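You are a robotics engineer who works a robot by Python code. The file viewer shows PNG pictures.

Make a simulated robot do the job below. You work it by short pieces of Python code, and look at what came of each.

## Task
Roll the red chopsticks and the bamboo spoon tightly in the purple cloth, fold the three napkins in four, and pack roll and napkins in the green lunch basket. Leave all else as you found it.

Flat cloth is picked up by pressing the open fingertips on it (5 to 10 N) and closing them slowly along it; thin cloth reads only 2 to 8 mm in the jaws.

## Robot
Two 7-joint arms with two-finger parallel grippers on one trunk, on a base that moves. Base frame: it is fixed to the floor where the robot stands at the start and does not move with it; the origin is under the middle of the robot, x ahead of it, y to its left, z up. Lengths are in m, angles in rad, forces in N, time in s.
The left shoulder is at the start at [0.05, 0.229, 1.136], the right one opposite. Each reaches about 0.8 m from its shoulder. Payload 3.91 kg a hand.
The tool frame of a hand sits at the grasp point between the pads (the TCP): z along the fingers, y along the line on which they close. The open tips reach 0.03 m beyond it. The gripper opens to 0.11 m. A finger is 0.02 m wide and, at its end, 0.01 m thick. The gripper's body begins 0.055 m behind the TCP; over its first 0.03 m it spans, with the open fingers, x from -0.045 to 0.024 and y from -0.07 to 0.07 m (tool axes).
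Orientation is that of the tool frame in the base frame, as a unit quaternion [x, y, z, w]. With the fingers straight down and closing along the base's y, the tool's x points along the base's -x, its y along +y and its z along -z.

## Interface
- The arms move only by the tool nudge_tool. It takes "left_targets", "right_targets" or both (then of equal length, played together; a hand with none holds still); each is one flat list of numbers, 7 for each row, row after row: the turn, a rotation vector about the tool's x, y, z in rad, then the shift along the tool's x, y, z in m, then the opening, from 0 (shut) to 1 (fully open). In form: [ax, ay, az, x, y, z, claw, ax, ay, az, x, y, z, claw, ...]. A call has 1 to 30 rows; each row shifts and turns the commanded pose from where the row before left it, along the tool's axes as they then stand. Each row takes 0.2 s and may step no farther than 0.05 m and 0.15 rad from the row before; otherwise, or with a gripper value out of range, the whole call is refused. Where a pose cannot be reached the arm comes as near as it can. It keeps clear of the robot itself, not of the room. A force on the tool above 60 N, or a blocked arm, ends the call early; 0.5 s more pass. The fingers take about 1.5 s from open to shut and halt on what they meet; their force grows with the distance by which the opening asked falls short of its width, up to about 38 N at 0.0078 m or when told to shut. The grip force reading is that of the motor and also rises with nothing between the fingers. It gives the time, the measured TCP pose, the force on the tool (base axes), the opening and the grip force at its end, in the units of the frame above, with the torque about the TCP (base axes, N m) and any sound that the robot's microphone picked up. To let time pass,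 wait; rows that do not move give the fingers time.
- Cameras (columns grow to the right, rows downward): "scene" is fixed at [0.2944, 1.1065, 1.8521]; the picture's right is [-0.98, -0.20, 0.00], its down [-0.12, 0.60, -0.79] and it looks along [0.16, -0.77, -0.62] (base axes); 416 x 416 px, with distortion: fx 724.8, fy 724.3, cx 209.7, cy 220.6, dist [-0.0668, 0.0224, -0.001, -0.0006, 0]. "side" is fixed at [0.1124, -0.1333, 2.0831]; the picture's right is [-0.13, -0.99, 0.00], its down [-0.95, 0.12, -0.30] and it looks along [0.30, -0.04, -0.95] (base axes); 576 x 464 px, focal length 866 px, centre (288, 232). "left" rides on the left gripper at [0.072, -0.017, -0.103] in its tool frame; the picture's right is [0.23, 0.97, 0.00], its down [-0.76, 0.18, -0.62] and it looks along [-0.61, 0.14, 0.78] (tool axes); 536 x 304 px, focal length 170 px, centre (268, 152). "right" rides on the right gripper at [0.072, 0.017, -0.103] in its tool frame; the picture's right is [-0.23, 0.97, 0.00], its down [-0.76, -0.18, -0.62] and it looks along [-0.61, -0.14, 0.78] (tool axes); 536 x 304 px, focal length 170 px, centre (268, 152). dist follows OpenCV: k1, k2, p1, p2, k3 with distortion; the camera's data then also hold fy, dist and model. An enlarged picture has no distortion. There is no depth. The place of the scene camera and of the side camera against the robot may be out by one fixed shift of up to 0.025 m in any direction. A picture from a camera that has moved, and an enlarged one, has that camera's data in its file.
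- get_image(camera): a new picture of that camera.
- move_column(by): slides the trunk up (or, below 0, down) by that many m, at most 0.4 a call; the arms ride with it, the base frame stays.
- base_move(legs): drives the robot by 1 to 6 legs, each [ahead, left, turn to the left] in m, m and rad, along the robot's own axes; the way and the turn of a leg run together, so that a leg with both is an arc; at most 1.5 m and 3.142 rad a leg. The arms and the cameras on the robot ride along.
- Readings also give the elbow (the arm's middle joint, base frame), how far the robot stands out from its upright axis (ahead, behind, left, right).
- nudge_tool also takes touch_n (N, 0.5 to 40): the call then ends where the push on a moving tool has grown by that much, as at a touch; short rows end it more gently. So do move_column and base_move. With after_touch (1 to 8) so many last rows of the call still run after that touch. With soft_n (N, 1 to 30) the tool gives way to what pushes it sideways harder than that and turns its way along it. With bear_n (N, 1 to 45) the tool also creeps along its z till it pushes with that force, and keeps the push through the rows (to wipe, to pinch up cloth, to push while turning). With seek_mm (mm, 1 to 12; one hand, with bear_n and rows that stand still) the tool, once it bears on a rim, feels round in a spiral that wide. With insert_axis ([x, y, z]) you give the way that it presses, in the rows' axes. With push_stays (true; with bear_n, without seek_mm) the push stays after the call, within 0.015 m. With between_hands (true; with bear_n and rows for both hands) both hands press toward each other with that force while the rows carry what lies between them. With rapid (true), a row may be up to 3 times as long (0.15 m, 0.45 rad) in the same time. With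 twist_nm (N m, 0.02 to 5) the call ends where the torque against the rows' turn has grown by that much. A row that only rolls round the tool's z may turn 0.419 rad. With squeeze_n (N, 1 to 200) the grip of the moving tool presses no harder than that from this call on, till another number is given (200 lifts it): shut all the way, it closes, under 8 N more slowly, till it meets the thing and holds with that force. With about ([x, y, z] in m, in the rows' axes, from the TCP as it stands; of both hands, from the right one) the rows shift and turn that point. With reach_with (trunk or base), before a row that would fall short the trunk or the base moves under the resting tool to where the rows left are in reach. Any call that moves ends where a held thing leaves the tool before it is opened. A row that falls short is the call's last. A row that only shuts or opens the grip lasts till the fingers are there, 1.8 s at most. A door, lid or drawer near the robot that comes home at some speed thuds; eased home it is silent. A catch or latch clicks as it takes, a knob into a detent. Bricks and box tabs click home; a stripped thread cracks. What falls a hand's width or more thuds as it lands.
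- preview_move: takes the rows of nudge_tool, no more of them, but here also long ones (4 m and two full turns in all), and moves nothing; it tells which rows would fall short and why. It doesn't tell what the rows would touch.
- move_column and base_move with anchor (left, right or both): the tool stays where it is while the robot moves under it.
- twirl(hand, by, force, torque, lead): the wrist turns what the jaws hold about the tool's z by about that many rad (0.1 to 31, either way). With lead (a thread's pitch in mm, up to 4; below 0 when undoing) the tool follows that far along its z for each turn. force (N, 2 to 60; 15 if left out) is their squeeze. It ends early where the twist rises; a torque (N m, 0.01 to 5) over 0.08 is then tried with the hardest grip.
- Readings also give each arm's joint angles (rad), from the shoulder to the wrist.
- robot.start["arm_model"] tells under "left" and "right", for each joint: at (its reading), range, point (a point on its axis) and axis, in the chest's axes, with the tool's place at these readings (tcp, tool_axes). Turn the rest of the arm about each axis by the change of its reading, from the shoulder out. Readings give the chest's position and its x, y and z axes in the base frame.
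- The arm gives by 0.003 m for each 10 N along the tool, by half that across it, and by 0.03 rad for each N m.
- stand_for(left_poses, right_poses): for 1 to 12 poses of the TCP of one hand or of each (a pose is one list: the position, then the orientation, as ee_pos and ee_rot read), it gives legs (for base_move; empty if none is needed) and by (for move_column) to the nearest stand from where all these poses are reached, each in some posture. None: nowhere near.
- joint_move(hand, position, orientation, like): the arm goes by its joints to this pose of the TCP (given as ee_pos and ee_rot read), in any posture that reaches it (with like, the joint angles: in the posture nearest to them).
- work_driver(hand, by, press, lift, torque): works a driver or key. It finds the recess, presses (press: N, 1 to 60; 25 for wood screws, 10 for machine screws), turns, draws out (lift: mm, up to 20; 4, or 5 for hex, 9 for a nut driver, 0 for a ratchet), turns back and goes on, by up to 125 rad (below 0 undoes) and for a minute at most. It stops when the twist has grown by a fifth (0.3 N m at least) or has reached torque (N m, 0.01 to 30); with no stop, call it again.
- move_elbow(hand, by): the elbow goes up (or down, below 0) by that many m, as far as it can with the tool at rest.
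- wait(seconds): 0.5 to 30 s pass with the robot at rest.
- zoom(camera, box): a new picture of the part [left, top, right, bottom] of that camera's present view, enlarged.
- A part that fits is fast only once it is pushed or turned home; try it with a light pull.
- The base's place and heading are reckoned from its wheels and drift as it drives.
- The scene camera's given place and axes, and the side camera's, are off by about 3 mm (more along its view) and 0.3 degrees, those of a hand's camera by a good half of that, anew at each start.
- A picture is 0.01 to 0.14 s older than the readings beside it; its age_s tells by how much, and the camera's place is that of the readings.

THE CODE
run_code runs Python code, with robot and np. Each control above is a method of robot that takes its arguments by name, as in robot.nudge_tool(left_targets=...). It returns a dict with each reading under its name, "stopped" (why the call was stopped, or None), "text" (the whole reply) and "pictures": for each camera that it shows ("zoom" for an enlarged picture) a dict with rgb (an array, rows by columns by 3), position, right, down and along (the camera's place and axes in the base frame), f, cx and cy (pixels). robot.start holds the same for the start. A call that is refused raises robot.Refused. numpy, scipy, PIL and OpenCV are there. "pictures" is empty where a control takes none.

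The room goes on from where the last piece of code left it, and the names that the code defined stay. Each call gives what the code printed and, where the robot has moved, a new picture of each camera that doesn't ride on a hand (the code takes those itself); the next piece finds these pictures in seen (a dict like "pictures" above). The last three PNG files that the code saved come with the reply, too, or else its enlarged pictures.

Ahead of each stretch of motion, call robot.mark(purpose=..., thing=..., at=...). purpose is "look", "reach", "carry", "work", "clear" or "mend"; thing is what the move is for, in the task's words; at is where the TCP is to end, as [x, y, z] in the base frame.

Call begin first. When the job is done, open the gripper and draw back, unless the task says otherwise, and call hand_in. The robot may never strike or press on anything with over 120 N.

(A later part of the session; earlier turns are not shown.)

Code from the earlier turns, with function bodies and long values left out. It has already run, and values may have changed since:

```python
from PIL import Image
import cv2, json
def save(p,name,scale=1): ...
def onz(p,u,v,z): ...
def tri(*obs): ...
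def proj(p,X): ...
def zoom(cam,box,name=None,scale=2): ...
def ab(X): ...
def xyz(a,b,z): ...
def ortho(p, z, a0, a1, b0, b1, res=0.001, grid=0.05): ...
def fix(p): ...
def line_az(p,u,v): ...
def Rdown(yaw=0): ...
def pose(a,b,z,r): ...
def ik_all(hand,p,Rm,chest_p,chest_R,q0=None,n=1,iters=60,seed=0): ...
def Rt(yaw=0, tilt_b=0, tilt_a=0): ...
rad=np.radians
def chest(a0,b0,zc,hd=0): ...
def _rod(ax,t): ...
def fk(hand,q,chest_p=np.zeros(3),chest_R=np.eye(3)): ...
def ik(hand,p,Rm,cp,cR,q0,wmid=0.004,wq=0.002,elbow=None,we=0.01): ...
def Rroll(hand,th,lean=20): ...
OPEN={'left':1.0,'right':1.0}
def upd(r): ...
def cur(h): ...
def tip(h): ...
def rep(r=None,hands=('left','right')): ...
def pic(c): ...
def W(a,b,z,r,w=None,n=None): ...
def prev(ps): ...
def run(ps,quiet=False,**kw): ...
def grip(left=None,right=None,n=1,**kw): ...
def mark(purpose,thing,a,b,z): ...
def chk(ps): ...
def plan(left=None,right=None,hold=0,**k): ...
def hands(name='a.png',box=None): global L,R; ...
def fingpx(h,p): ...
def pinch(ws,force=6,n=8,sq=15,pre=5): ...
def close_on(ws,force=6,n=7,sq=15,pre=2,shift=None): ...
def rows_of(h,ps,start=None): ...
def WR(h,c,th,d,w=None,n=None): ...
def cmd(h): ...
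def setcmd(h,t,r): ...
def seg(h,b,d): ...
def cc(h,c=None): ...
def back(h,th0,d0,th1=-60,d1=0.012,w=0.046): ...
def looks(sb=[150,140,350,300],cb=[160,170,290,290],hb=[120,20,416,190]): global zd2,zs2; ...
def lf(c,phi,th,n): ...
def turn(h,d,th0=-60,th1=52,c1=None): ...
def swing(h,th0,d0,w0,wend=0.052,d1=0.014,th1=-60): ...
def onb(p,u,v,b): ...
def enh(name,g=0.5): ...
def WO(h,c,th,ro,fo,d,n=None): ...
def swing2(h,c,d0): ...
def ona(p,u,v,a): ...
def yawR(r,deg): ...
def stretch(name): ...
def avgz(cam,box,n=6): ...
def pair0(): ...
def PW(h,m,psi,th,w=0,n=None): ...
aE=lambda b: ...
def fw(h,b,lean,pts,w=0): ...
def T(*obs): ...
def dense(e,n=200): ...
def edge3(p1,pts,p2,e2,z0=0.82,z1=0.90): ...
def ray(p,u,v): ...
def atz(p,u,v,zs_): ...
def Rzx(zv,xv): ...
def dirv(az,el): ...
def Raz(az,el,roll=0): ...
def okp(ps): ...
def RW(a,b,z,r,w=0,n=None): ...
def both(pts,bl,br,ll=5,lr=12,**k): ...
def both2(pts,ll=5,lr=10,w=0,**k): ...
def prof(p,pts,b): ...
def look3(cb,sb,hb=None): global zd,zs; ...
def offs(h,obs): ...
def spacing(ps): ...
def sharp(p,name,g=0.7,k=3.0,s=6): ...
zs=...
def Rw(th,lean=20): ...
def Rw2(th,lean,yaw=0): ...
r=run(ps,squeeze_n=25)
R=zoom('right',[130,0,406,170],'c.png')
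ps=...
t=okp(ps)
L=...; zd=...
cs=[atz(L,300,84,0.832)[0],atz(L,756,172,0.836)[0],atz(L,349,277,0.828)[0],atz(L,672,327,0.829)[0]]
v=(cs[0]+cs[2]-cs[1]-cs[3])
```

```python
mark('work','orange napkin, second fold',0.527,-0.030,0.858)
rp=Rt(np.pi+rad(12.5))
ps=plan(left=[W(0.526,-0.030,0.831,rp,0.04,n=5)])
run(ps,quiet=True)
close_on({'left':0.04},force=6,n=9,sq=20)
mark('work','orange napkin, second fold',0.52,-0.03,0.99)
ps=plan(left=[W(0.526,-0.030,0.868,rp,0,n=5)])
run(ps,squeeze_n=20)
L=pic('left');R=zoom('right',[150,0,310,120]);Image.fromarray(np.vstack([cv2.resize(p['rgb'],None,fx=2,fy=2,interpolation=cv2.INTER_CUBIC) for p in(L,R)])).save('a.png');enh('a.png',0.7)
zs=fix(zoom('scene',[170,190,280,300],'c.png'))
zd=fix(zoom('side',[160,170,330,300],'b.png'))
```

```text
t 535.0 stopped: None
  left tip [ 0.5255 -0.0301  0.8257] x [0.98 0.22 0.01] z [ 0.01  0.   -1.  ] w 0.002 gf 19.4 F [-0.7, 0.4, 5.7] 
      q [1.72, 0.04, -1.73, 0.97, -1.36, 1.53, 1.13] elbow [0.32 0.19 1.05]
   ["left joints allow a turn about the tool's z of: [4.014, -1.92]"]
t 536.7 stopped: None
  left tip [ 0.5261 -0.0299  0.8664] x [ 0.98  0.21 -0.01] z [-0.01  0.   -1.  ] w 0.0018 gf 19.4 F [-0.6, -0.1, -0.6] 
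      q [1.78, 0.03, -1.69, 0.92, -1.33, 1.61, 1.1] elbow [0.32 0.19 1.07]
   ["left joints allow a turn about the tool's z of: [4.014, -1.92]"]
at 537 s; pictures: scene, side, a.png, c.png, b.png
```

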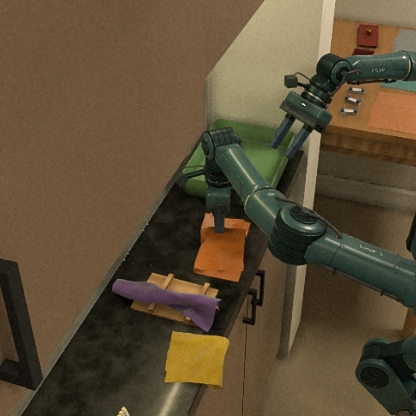

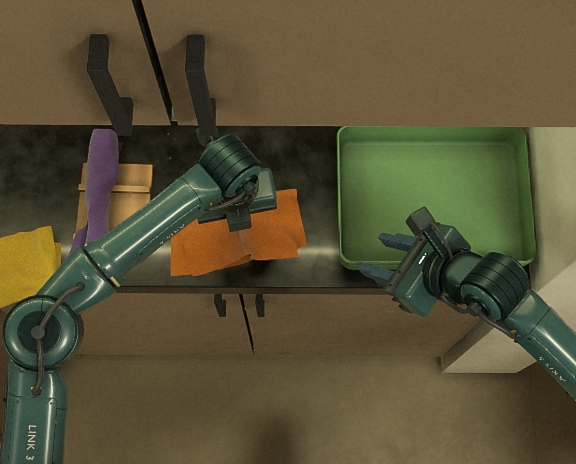

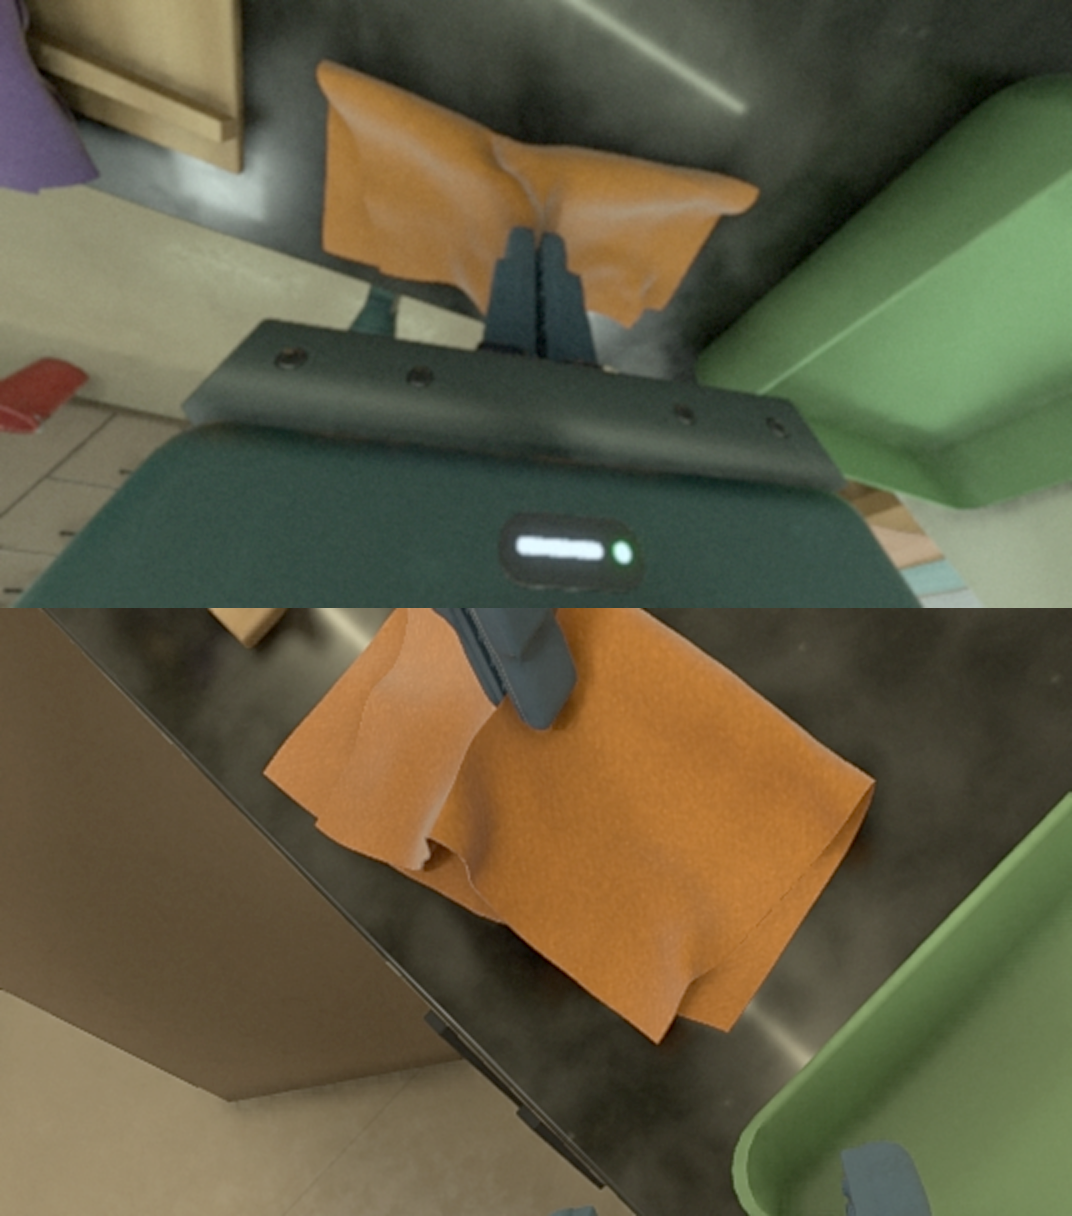

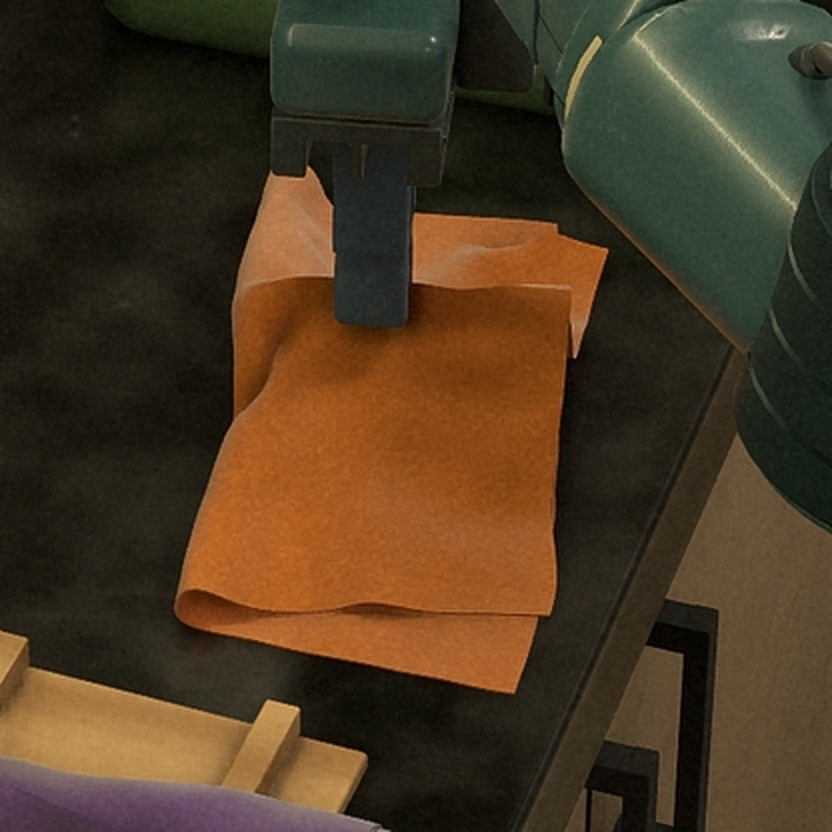

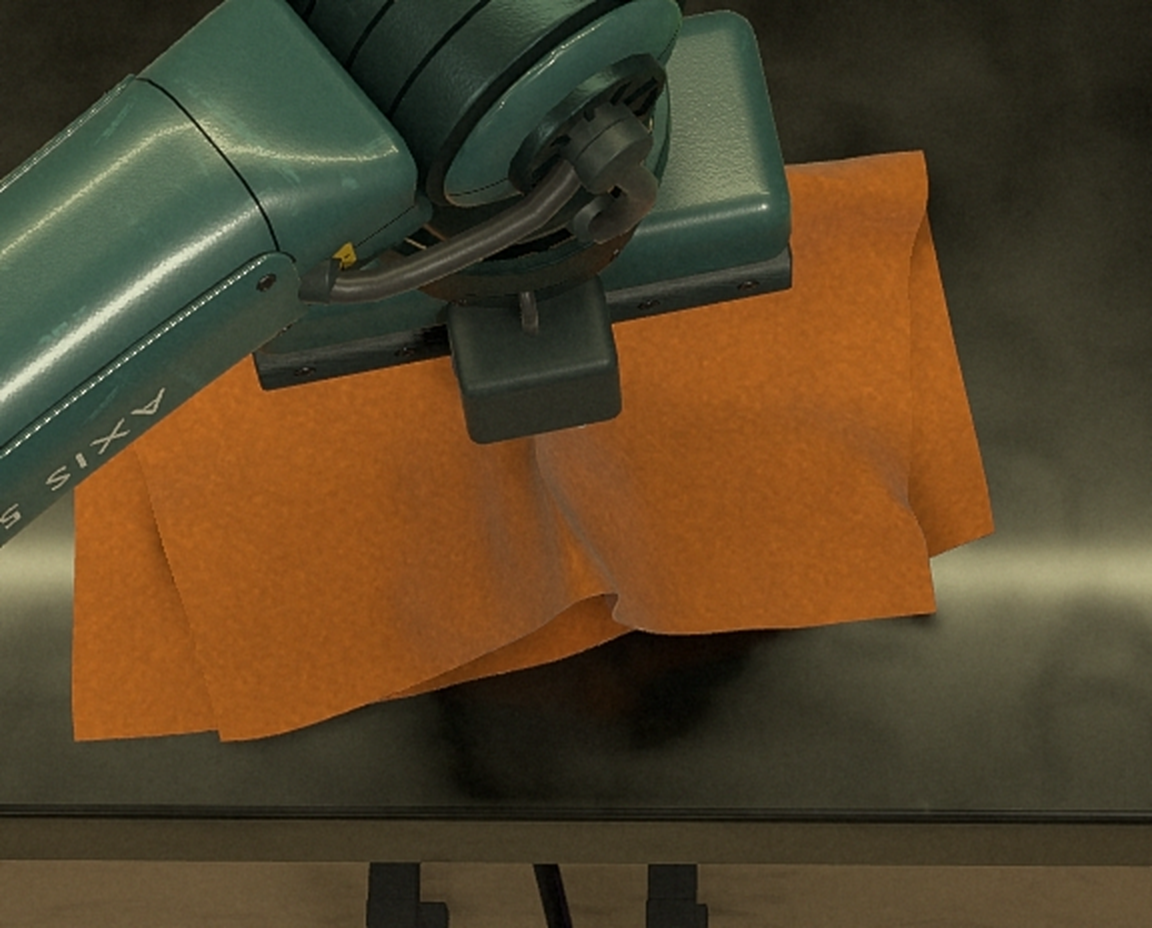

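```python
mark('mend','orange napkin, spread the one-layer pleat',0.526,-0.030,0.858)
ps=plan(left=[W(0.527,-0.030,0.829,rp,0,n=5)])
run(ps,quiet=True)
def open_on(h,w,force=4,n=7,w0=0.0):
    t={h+'_targets':[0,0,0,0,0,0,w0/0.11]*2+[x for i in range(n) for x in [0,0,0,0,0,0,(w0+(w-w0)*(i+1)/n)/0.11]]+[0,0,0,0,0,0,w/0.11]}
    OPEN[h]=w/0.11;r=upd(robot.nudge_tool(**t,bear_n=force));rep(r,(h,));return r
open_on('left',0.044,force=4)
L=pic('left');R=zoom('right',[150,0,310,120]);Image.fromarray(np.vstack([cv2.resize(p['rgb'],None,fx=2,fy=2,interpolation=cv2.INTER_CUBIC) for p in(L,R)])).save('a.png');enh('a.png',0.7)
zs=fix(zoom('scene',[170,190,280,300],'c.png'))
zd=fix(zoom('side',[160,170,330,300],'b.png'))
```

```text
t 546.9 stopped: None
  left tip [ 0.5277 -0.03    0.8259] x [0.98 0.22 0.  ] z [ 0. -0. -1.] w 0.044 gf 0.1 F [-0.7, 0.4, 1.7] 
      q [1.72, 0.04, -1.72, 0.96, -1.37, 1.54, 1.12] elbow [0.33 0.19 1.05]
   ["left joints allow a turn about the tool's z of: [4.014, -1.92]"]
at 547 s; pictures: scene, side, a.png, c.png, b.png
```

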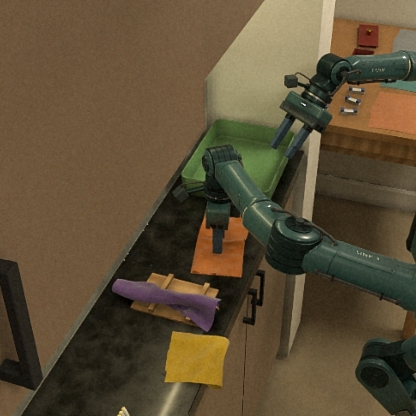

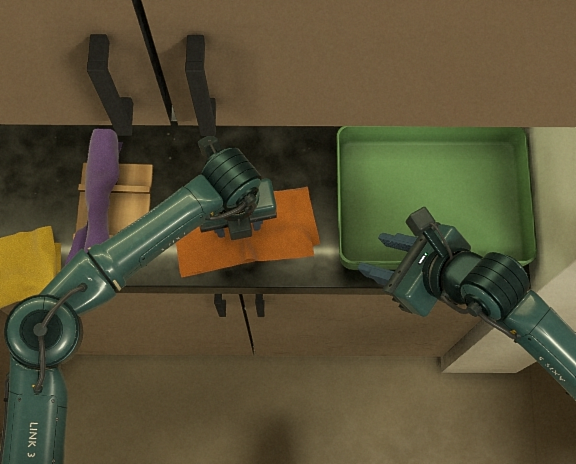

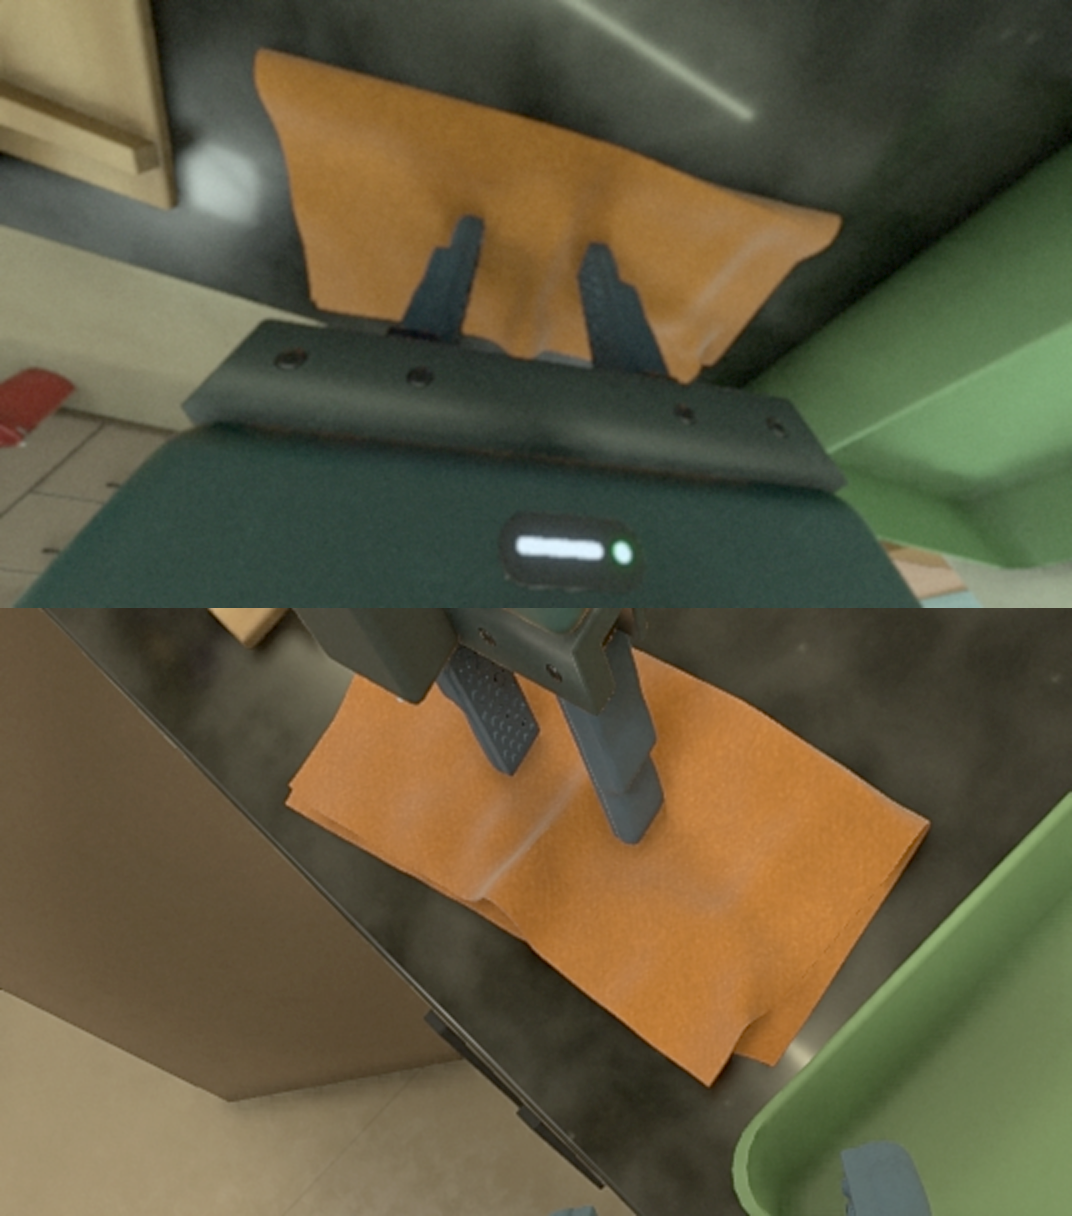

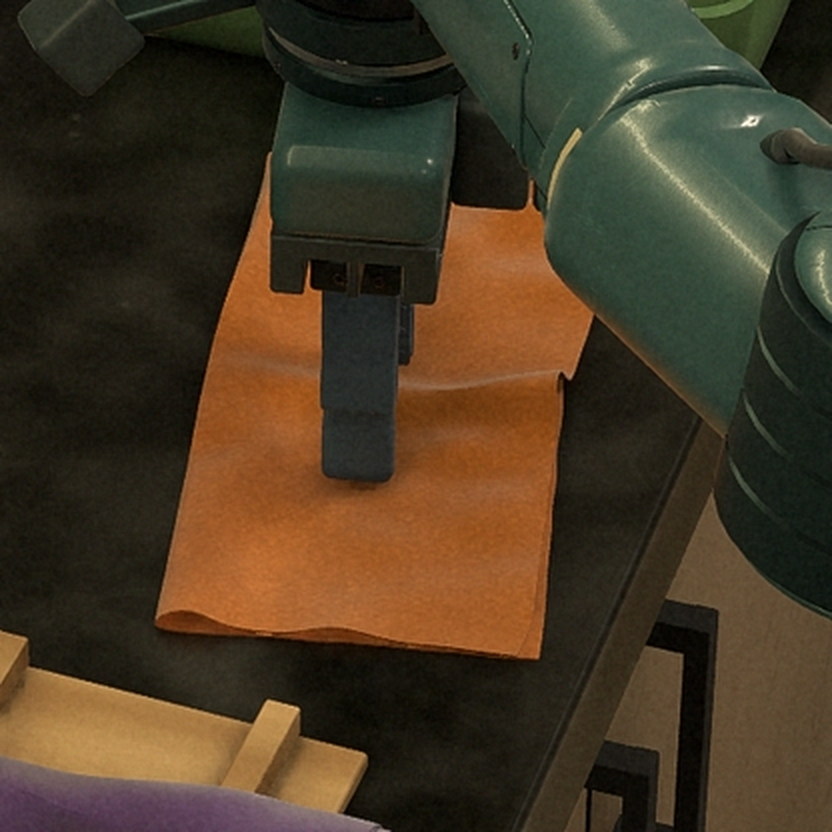

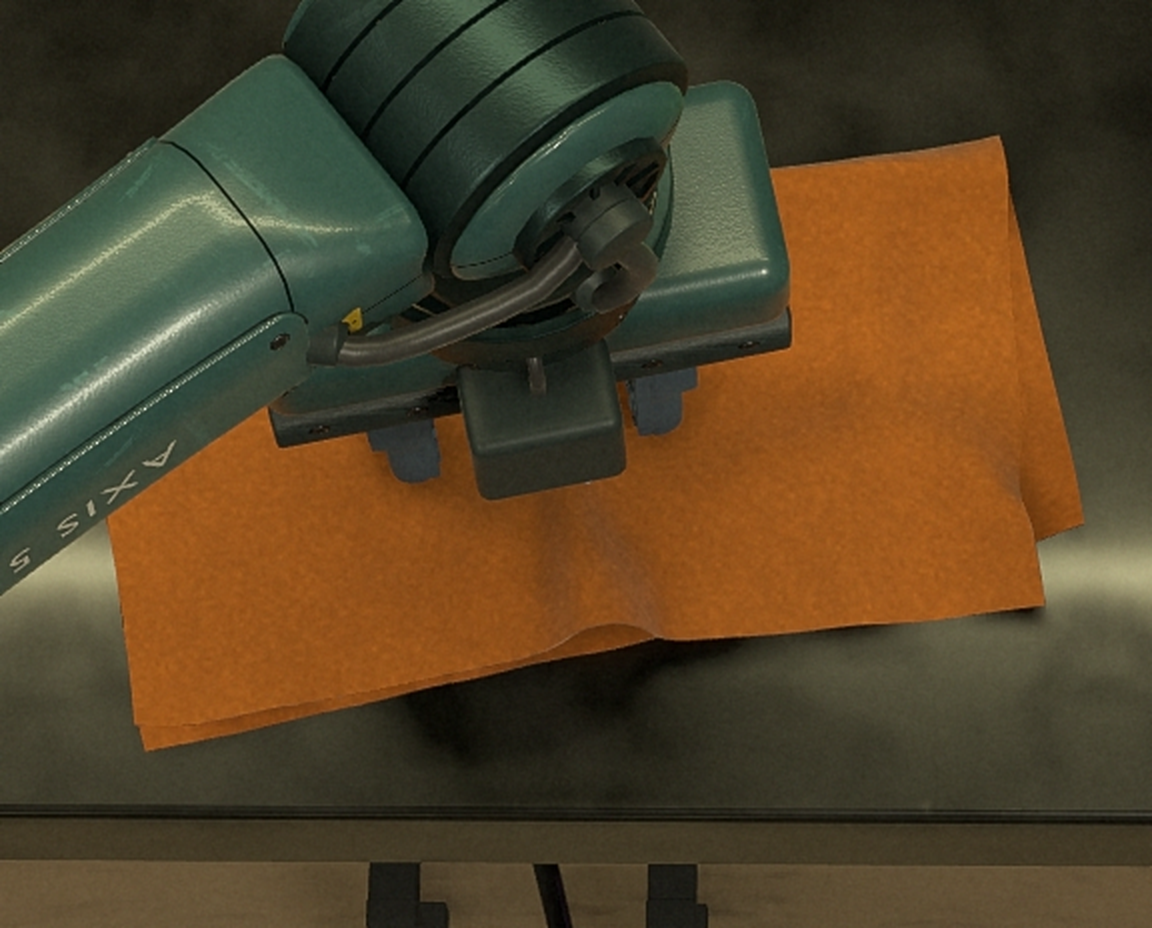

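```python
rep()
```

```text
t 546.9 stopped: None
  left tip [ 0.5277 -0.03    0.8259] x [0.98 0.22 0.  ] z [ 0. -0. -1.] w 0.044 gf 0.1 F [-0.7, 0.4, 1.7] 
      q [1.72, 0.04, -1.72, 0.96, -1.37, 1.54, 1.12] elbow [0.33 0.19 1.05]
  right tip [ 0.4533 -0.2203  0.9612] x [0.42 0.61 0.67] z [ 0.39  0.55 -0.74] w 0.0396 gf 0.0 F [0.2, 0.6, 0.0] 
      q [2.07, 1.16, -1.78, 1.95, -1.17, 1.01, -0.2] elbow [ 0.15 -0.54  1.07]
   ["left joints allow a turn about the tool's z of: [4.014, -1.92]"]
at 547 s; pictures: none, as the robot has not moved
```

```python
look3([130,100,330,300],[200,100,420,320])
print(ab(zs['position']),ab(zd['position']))
```

```text
[0.15098271 1.14939392 1.8601    ] [ 0.12753862 -0.10347416  2.0911    ]
at 547 s; pictures: a.png, c.png, b.png
```

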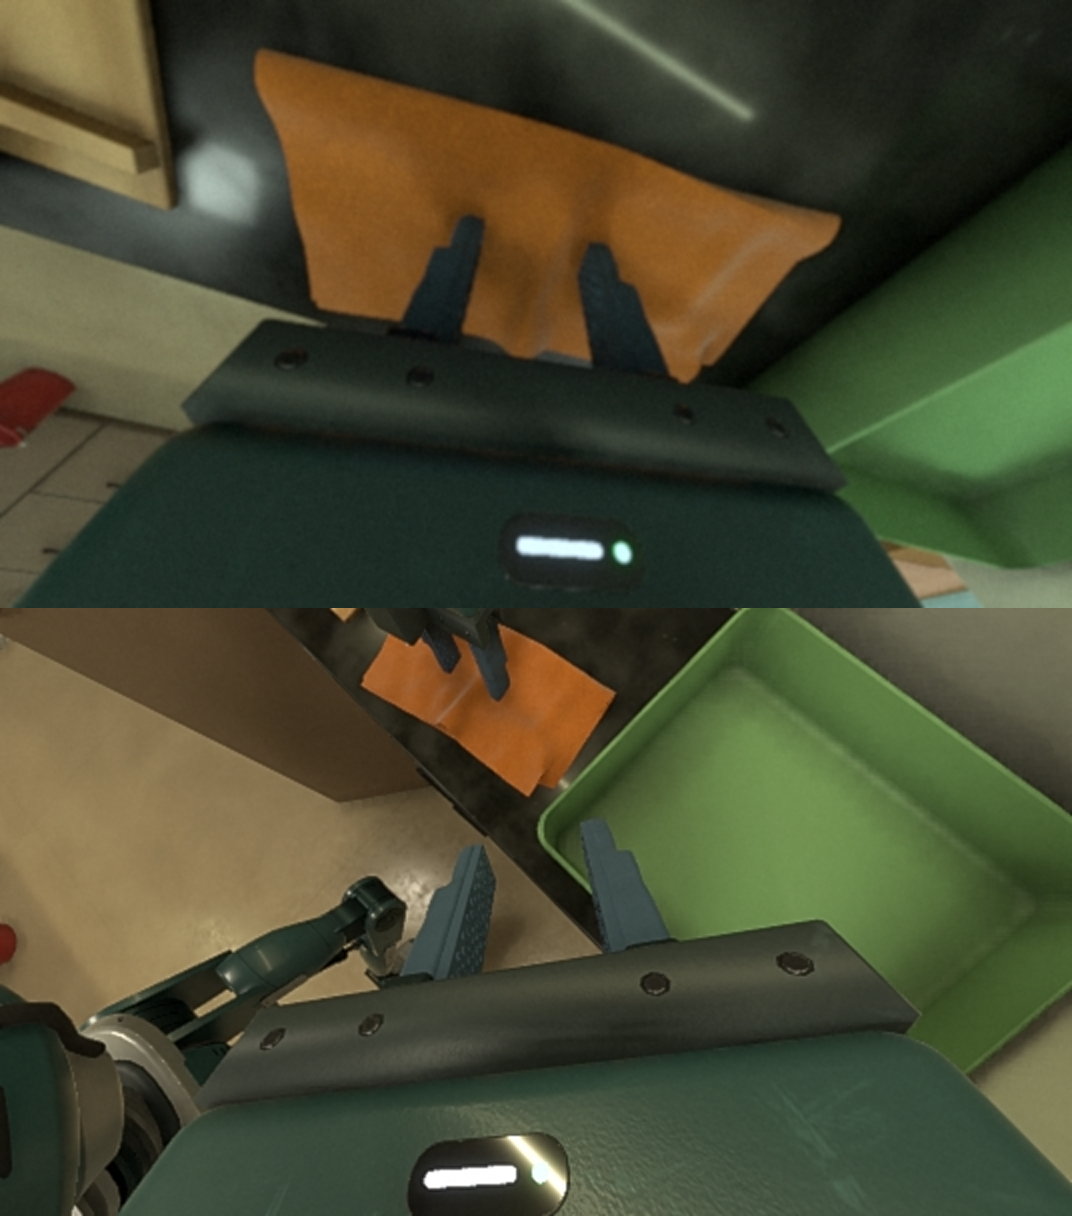

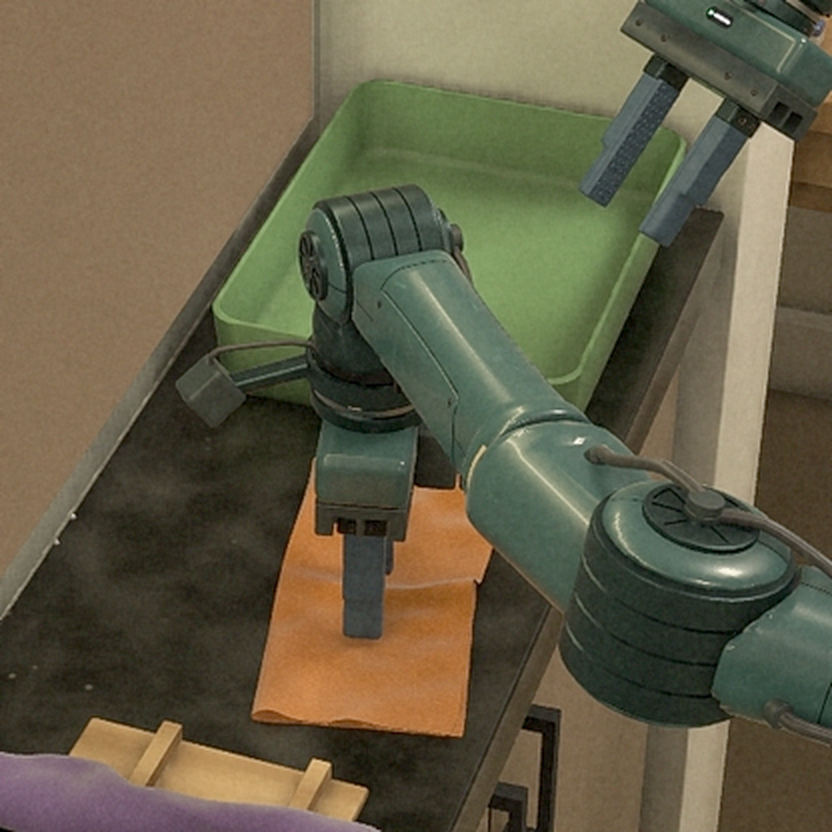

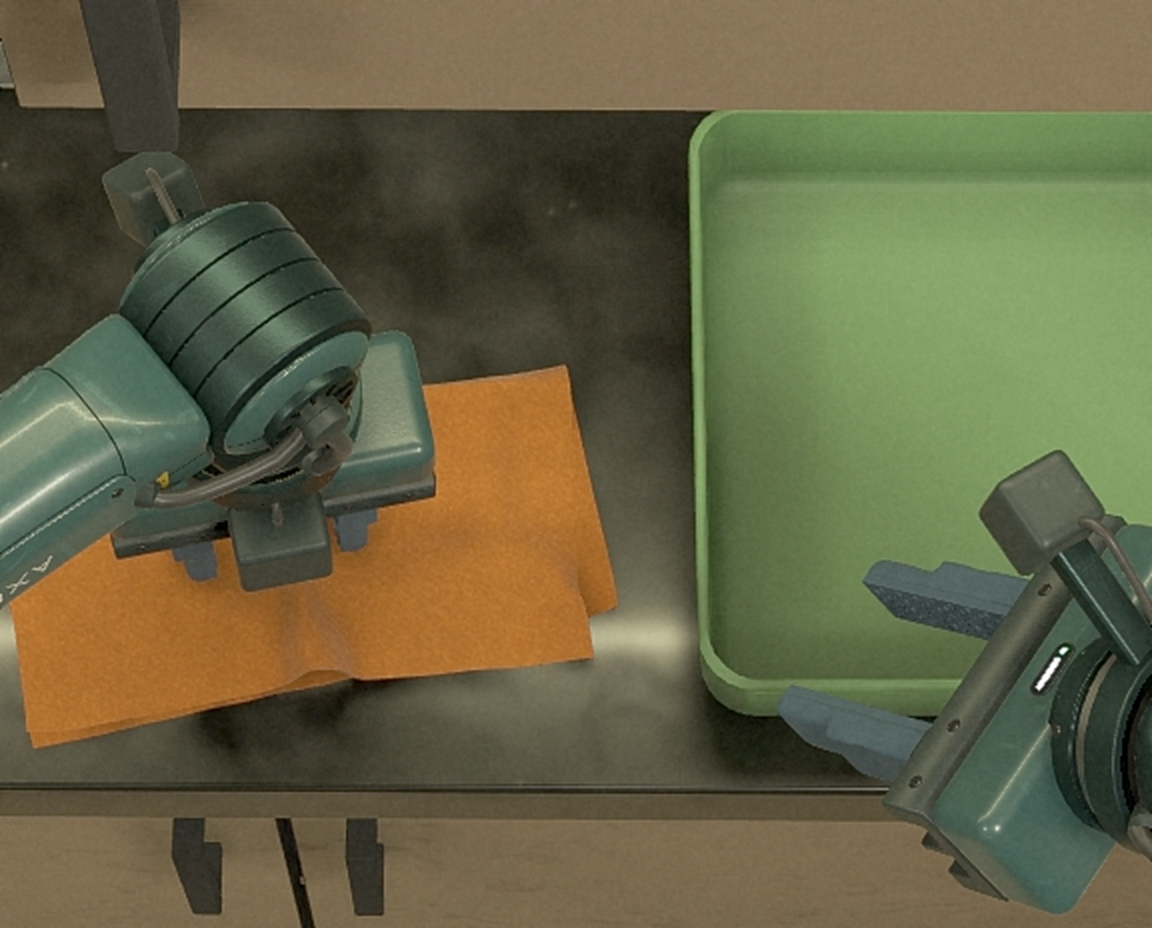

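```python
for nm,p,u,v in [('LN',zd,33,747),('RNtop',zd,593,658),('RNbot',zd,618,608),('RF',zd,567,366),('LF s',zs,252,718),('LN s',zs,463,737),('LF h',L,258,50),('LN h',L,314,305),('RF h',L,838,216),('RNtop h',L,686,383),('fingL',zd,200,578),('fingR',zd,352,548)]:
    print(nm,atz(p,u,v,0.827))
```

```text
LN [array([0.4505, 0.0571, 0.827 ])]
RNtop [array([ 0.4835, -0.1429,  0.827 ])]
RNbot [array([ 0.5022, -0.1521,  0.827 ])]
RF [array([ 0.5952, -0.1343,  0.827 ])]
LF s [array([0.5546, 0.0783, 0.827 ])]
LN s [array([0.4482, 0.0575, 0.827 ])]
LF h [array([0.5534, 0.0797, 0.827 ])]
LN h [array([0.4509, 0.057 , 0.827 ])]
RF h [array([ 0.5958, -0.1356,  0.827 ])]
RNtop h [array([ 0.4836, -0.1527,  0.827 ])]
fingL [array([ 0.5135, -0.001 ,  0.827 ])]
fingR [array([ 0.5249, -0.0559,  0.827 ])]
at 547 s; pictures: none, as the robot has not moved
```

```python
mark('mend','orange napkin',0.525,-0.040,0.857)
rp=Rt(np.pi+rad(11.5))
ps=plan(left=[W(0.527,-0.033,0.838,rp,0.05,n=2),W(0.526,-0.040,0.838,rp,0.056,n=2),W(0.526,-0.041,0.829,rp,0.056,n=2)])
print(okp(ps)[:200])
r=run(ps)
r=close_on({'left':0.056},force=10,n=11,sq=20,pre=3)
look3([180,180,300,300],[180,150,340,310],[168,40,368,200])
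```

```text
every row is in reach
t 548.7 stopped: None
  left tip [ 0.5264 -0.0407  0.8281] x [ 0.98  0.2  -0.  ] z [ 0. -0. -1.] w 0.0561 gf 0.1 F [-0.3, -0.1, -0.4] 
      q [1.72, 0.01, -1.71, 0.93, -1.36, 1.55, 1.11] elbow [0.32 0.18 1.05]
   ["left joints allow a turn about the tool's z of: [4.014, -1.92]"]
t 554.5 stopped: None
  left tip [ 0.5265 -0.0421  0.8255] x [0.98 0.2  0.  ] z [ 0.   -0.01 -1.  ] w 0.007 gf 20.4 F [-0.3, -1.1, 10.1] 
      q [1.72, 0.01, -1.71, 0.93, -1.37, 1.54, 1.11] elbow [0.33 0.18 1.05]
   ["left joints allow a turn about the tool's z of: [4.014, -1.92]"]
at 555 s; pictures: scene, side, a.png, c.png, b.png
```

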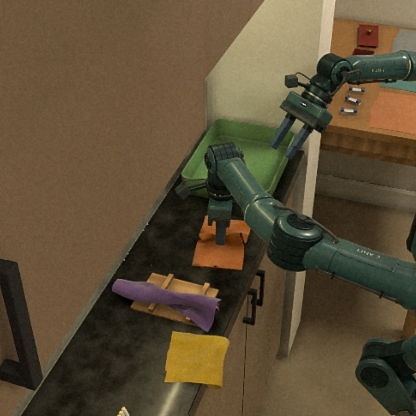

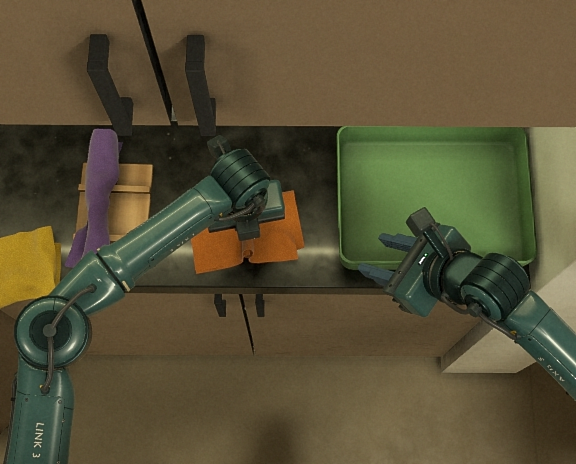

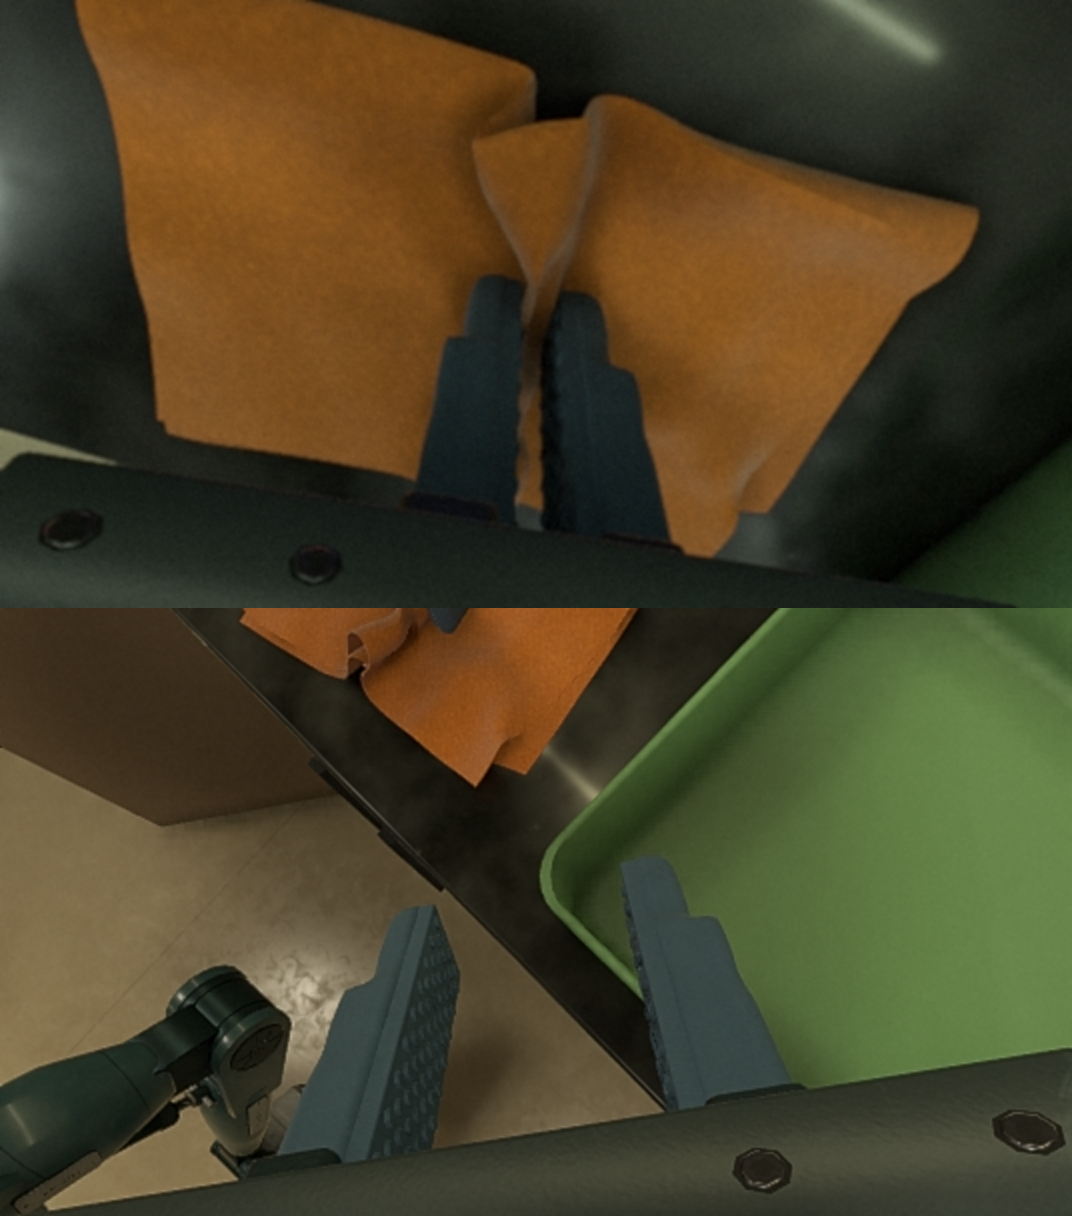

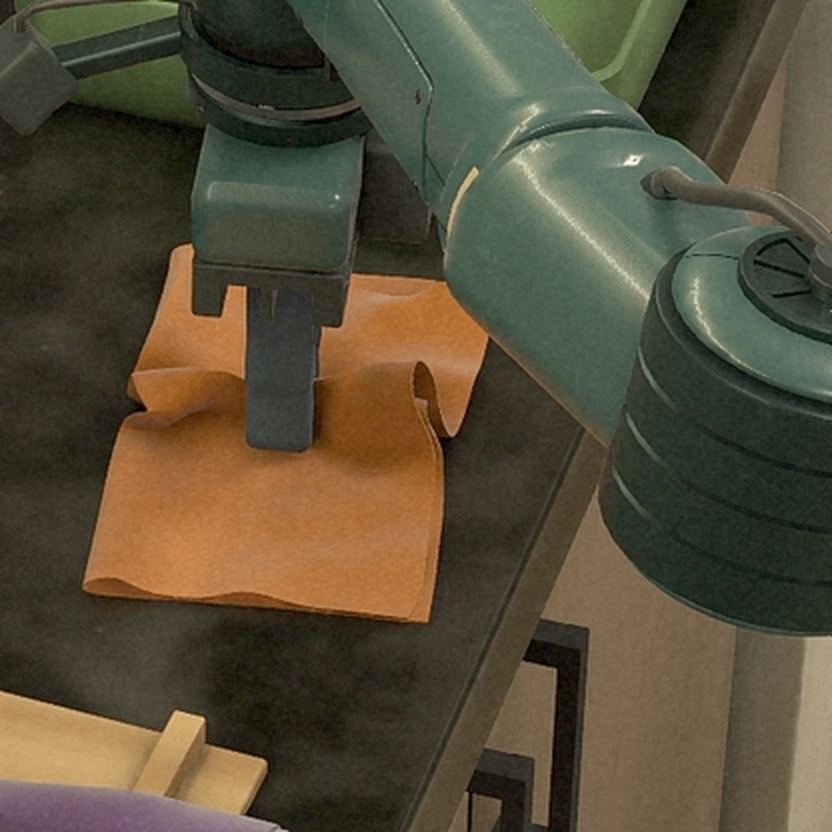

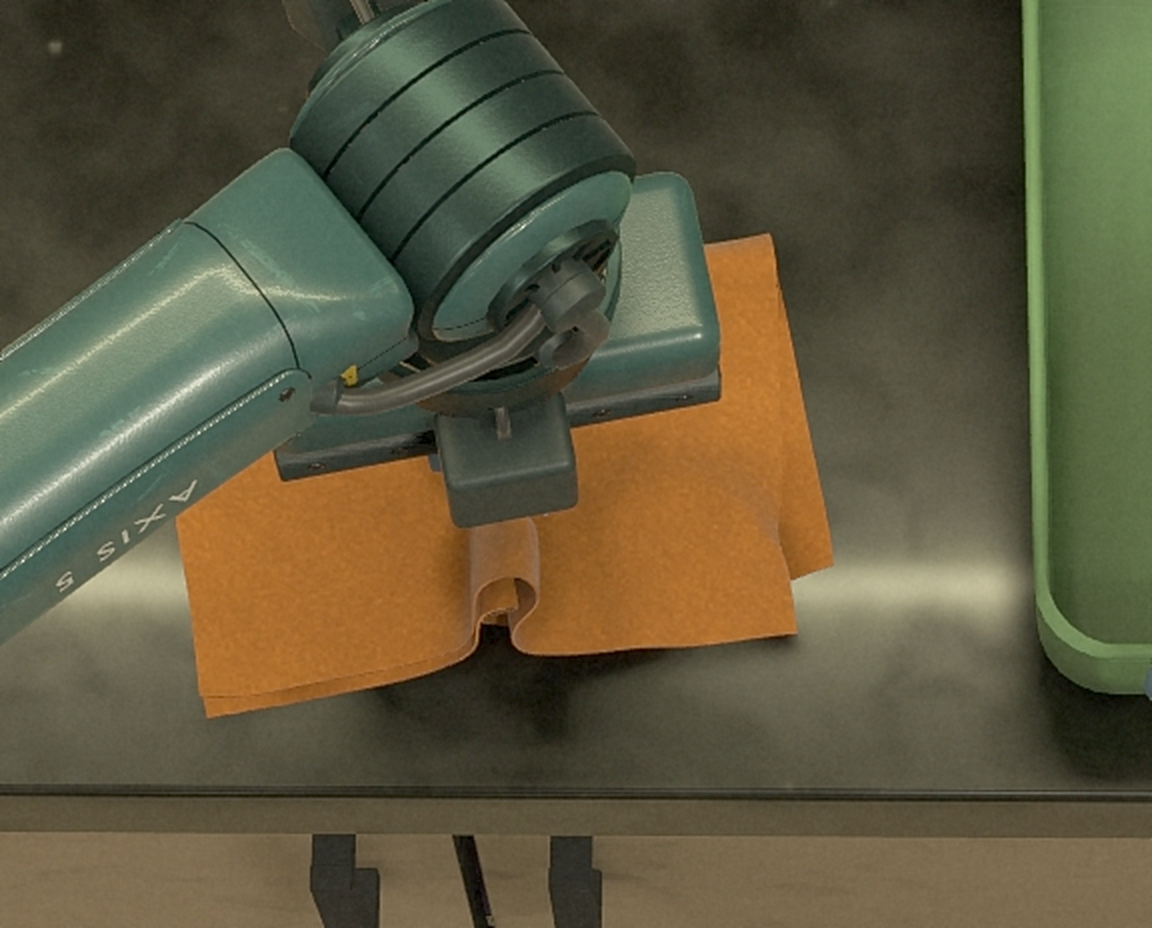

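```python
mark('work','orange napkin',0.526,-0.04,0.995)
ps=plan(left=[W(0.526,-0.041,0.87,rp,0,n=4),W(0.526,-0.04,0.965,rp,0,n=6)])
print(okp(ps)[:100])
r=run(ps)
look3([160,130,300,270],[180,150,340,310],None)
```

```text
every row is in reach
t 557.4 stopped: None
  left tip [ 0.526  -0.0397  0.963 ] x [ 0.98  0.19 -0.01] z [-0.01  0.01 -1.  ] w 0.0029 gf 19.9 F [-0.6, -0.2, -0.8] 
      q [1.92, -0.1, -1.62, 0.66, -1.28, 1.8, 0.97] elbow [0.31 0.15 1.11]
   ["left joints allow a turn about the tool's z of: [3.84, -2.094]"]
at 558 s; pictures: scene, side, a.png, c.png, b.png
```

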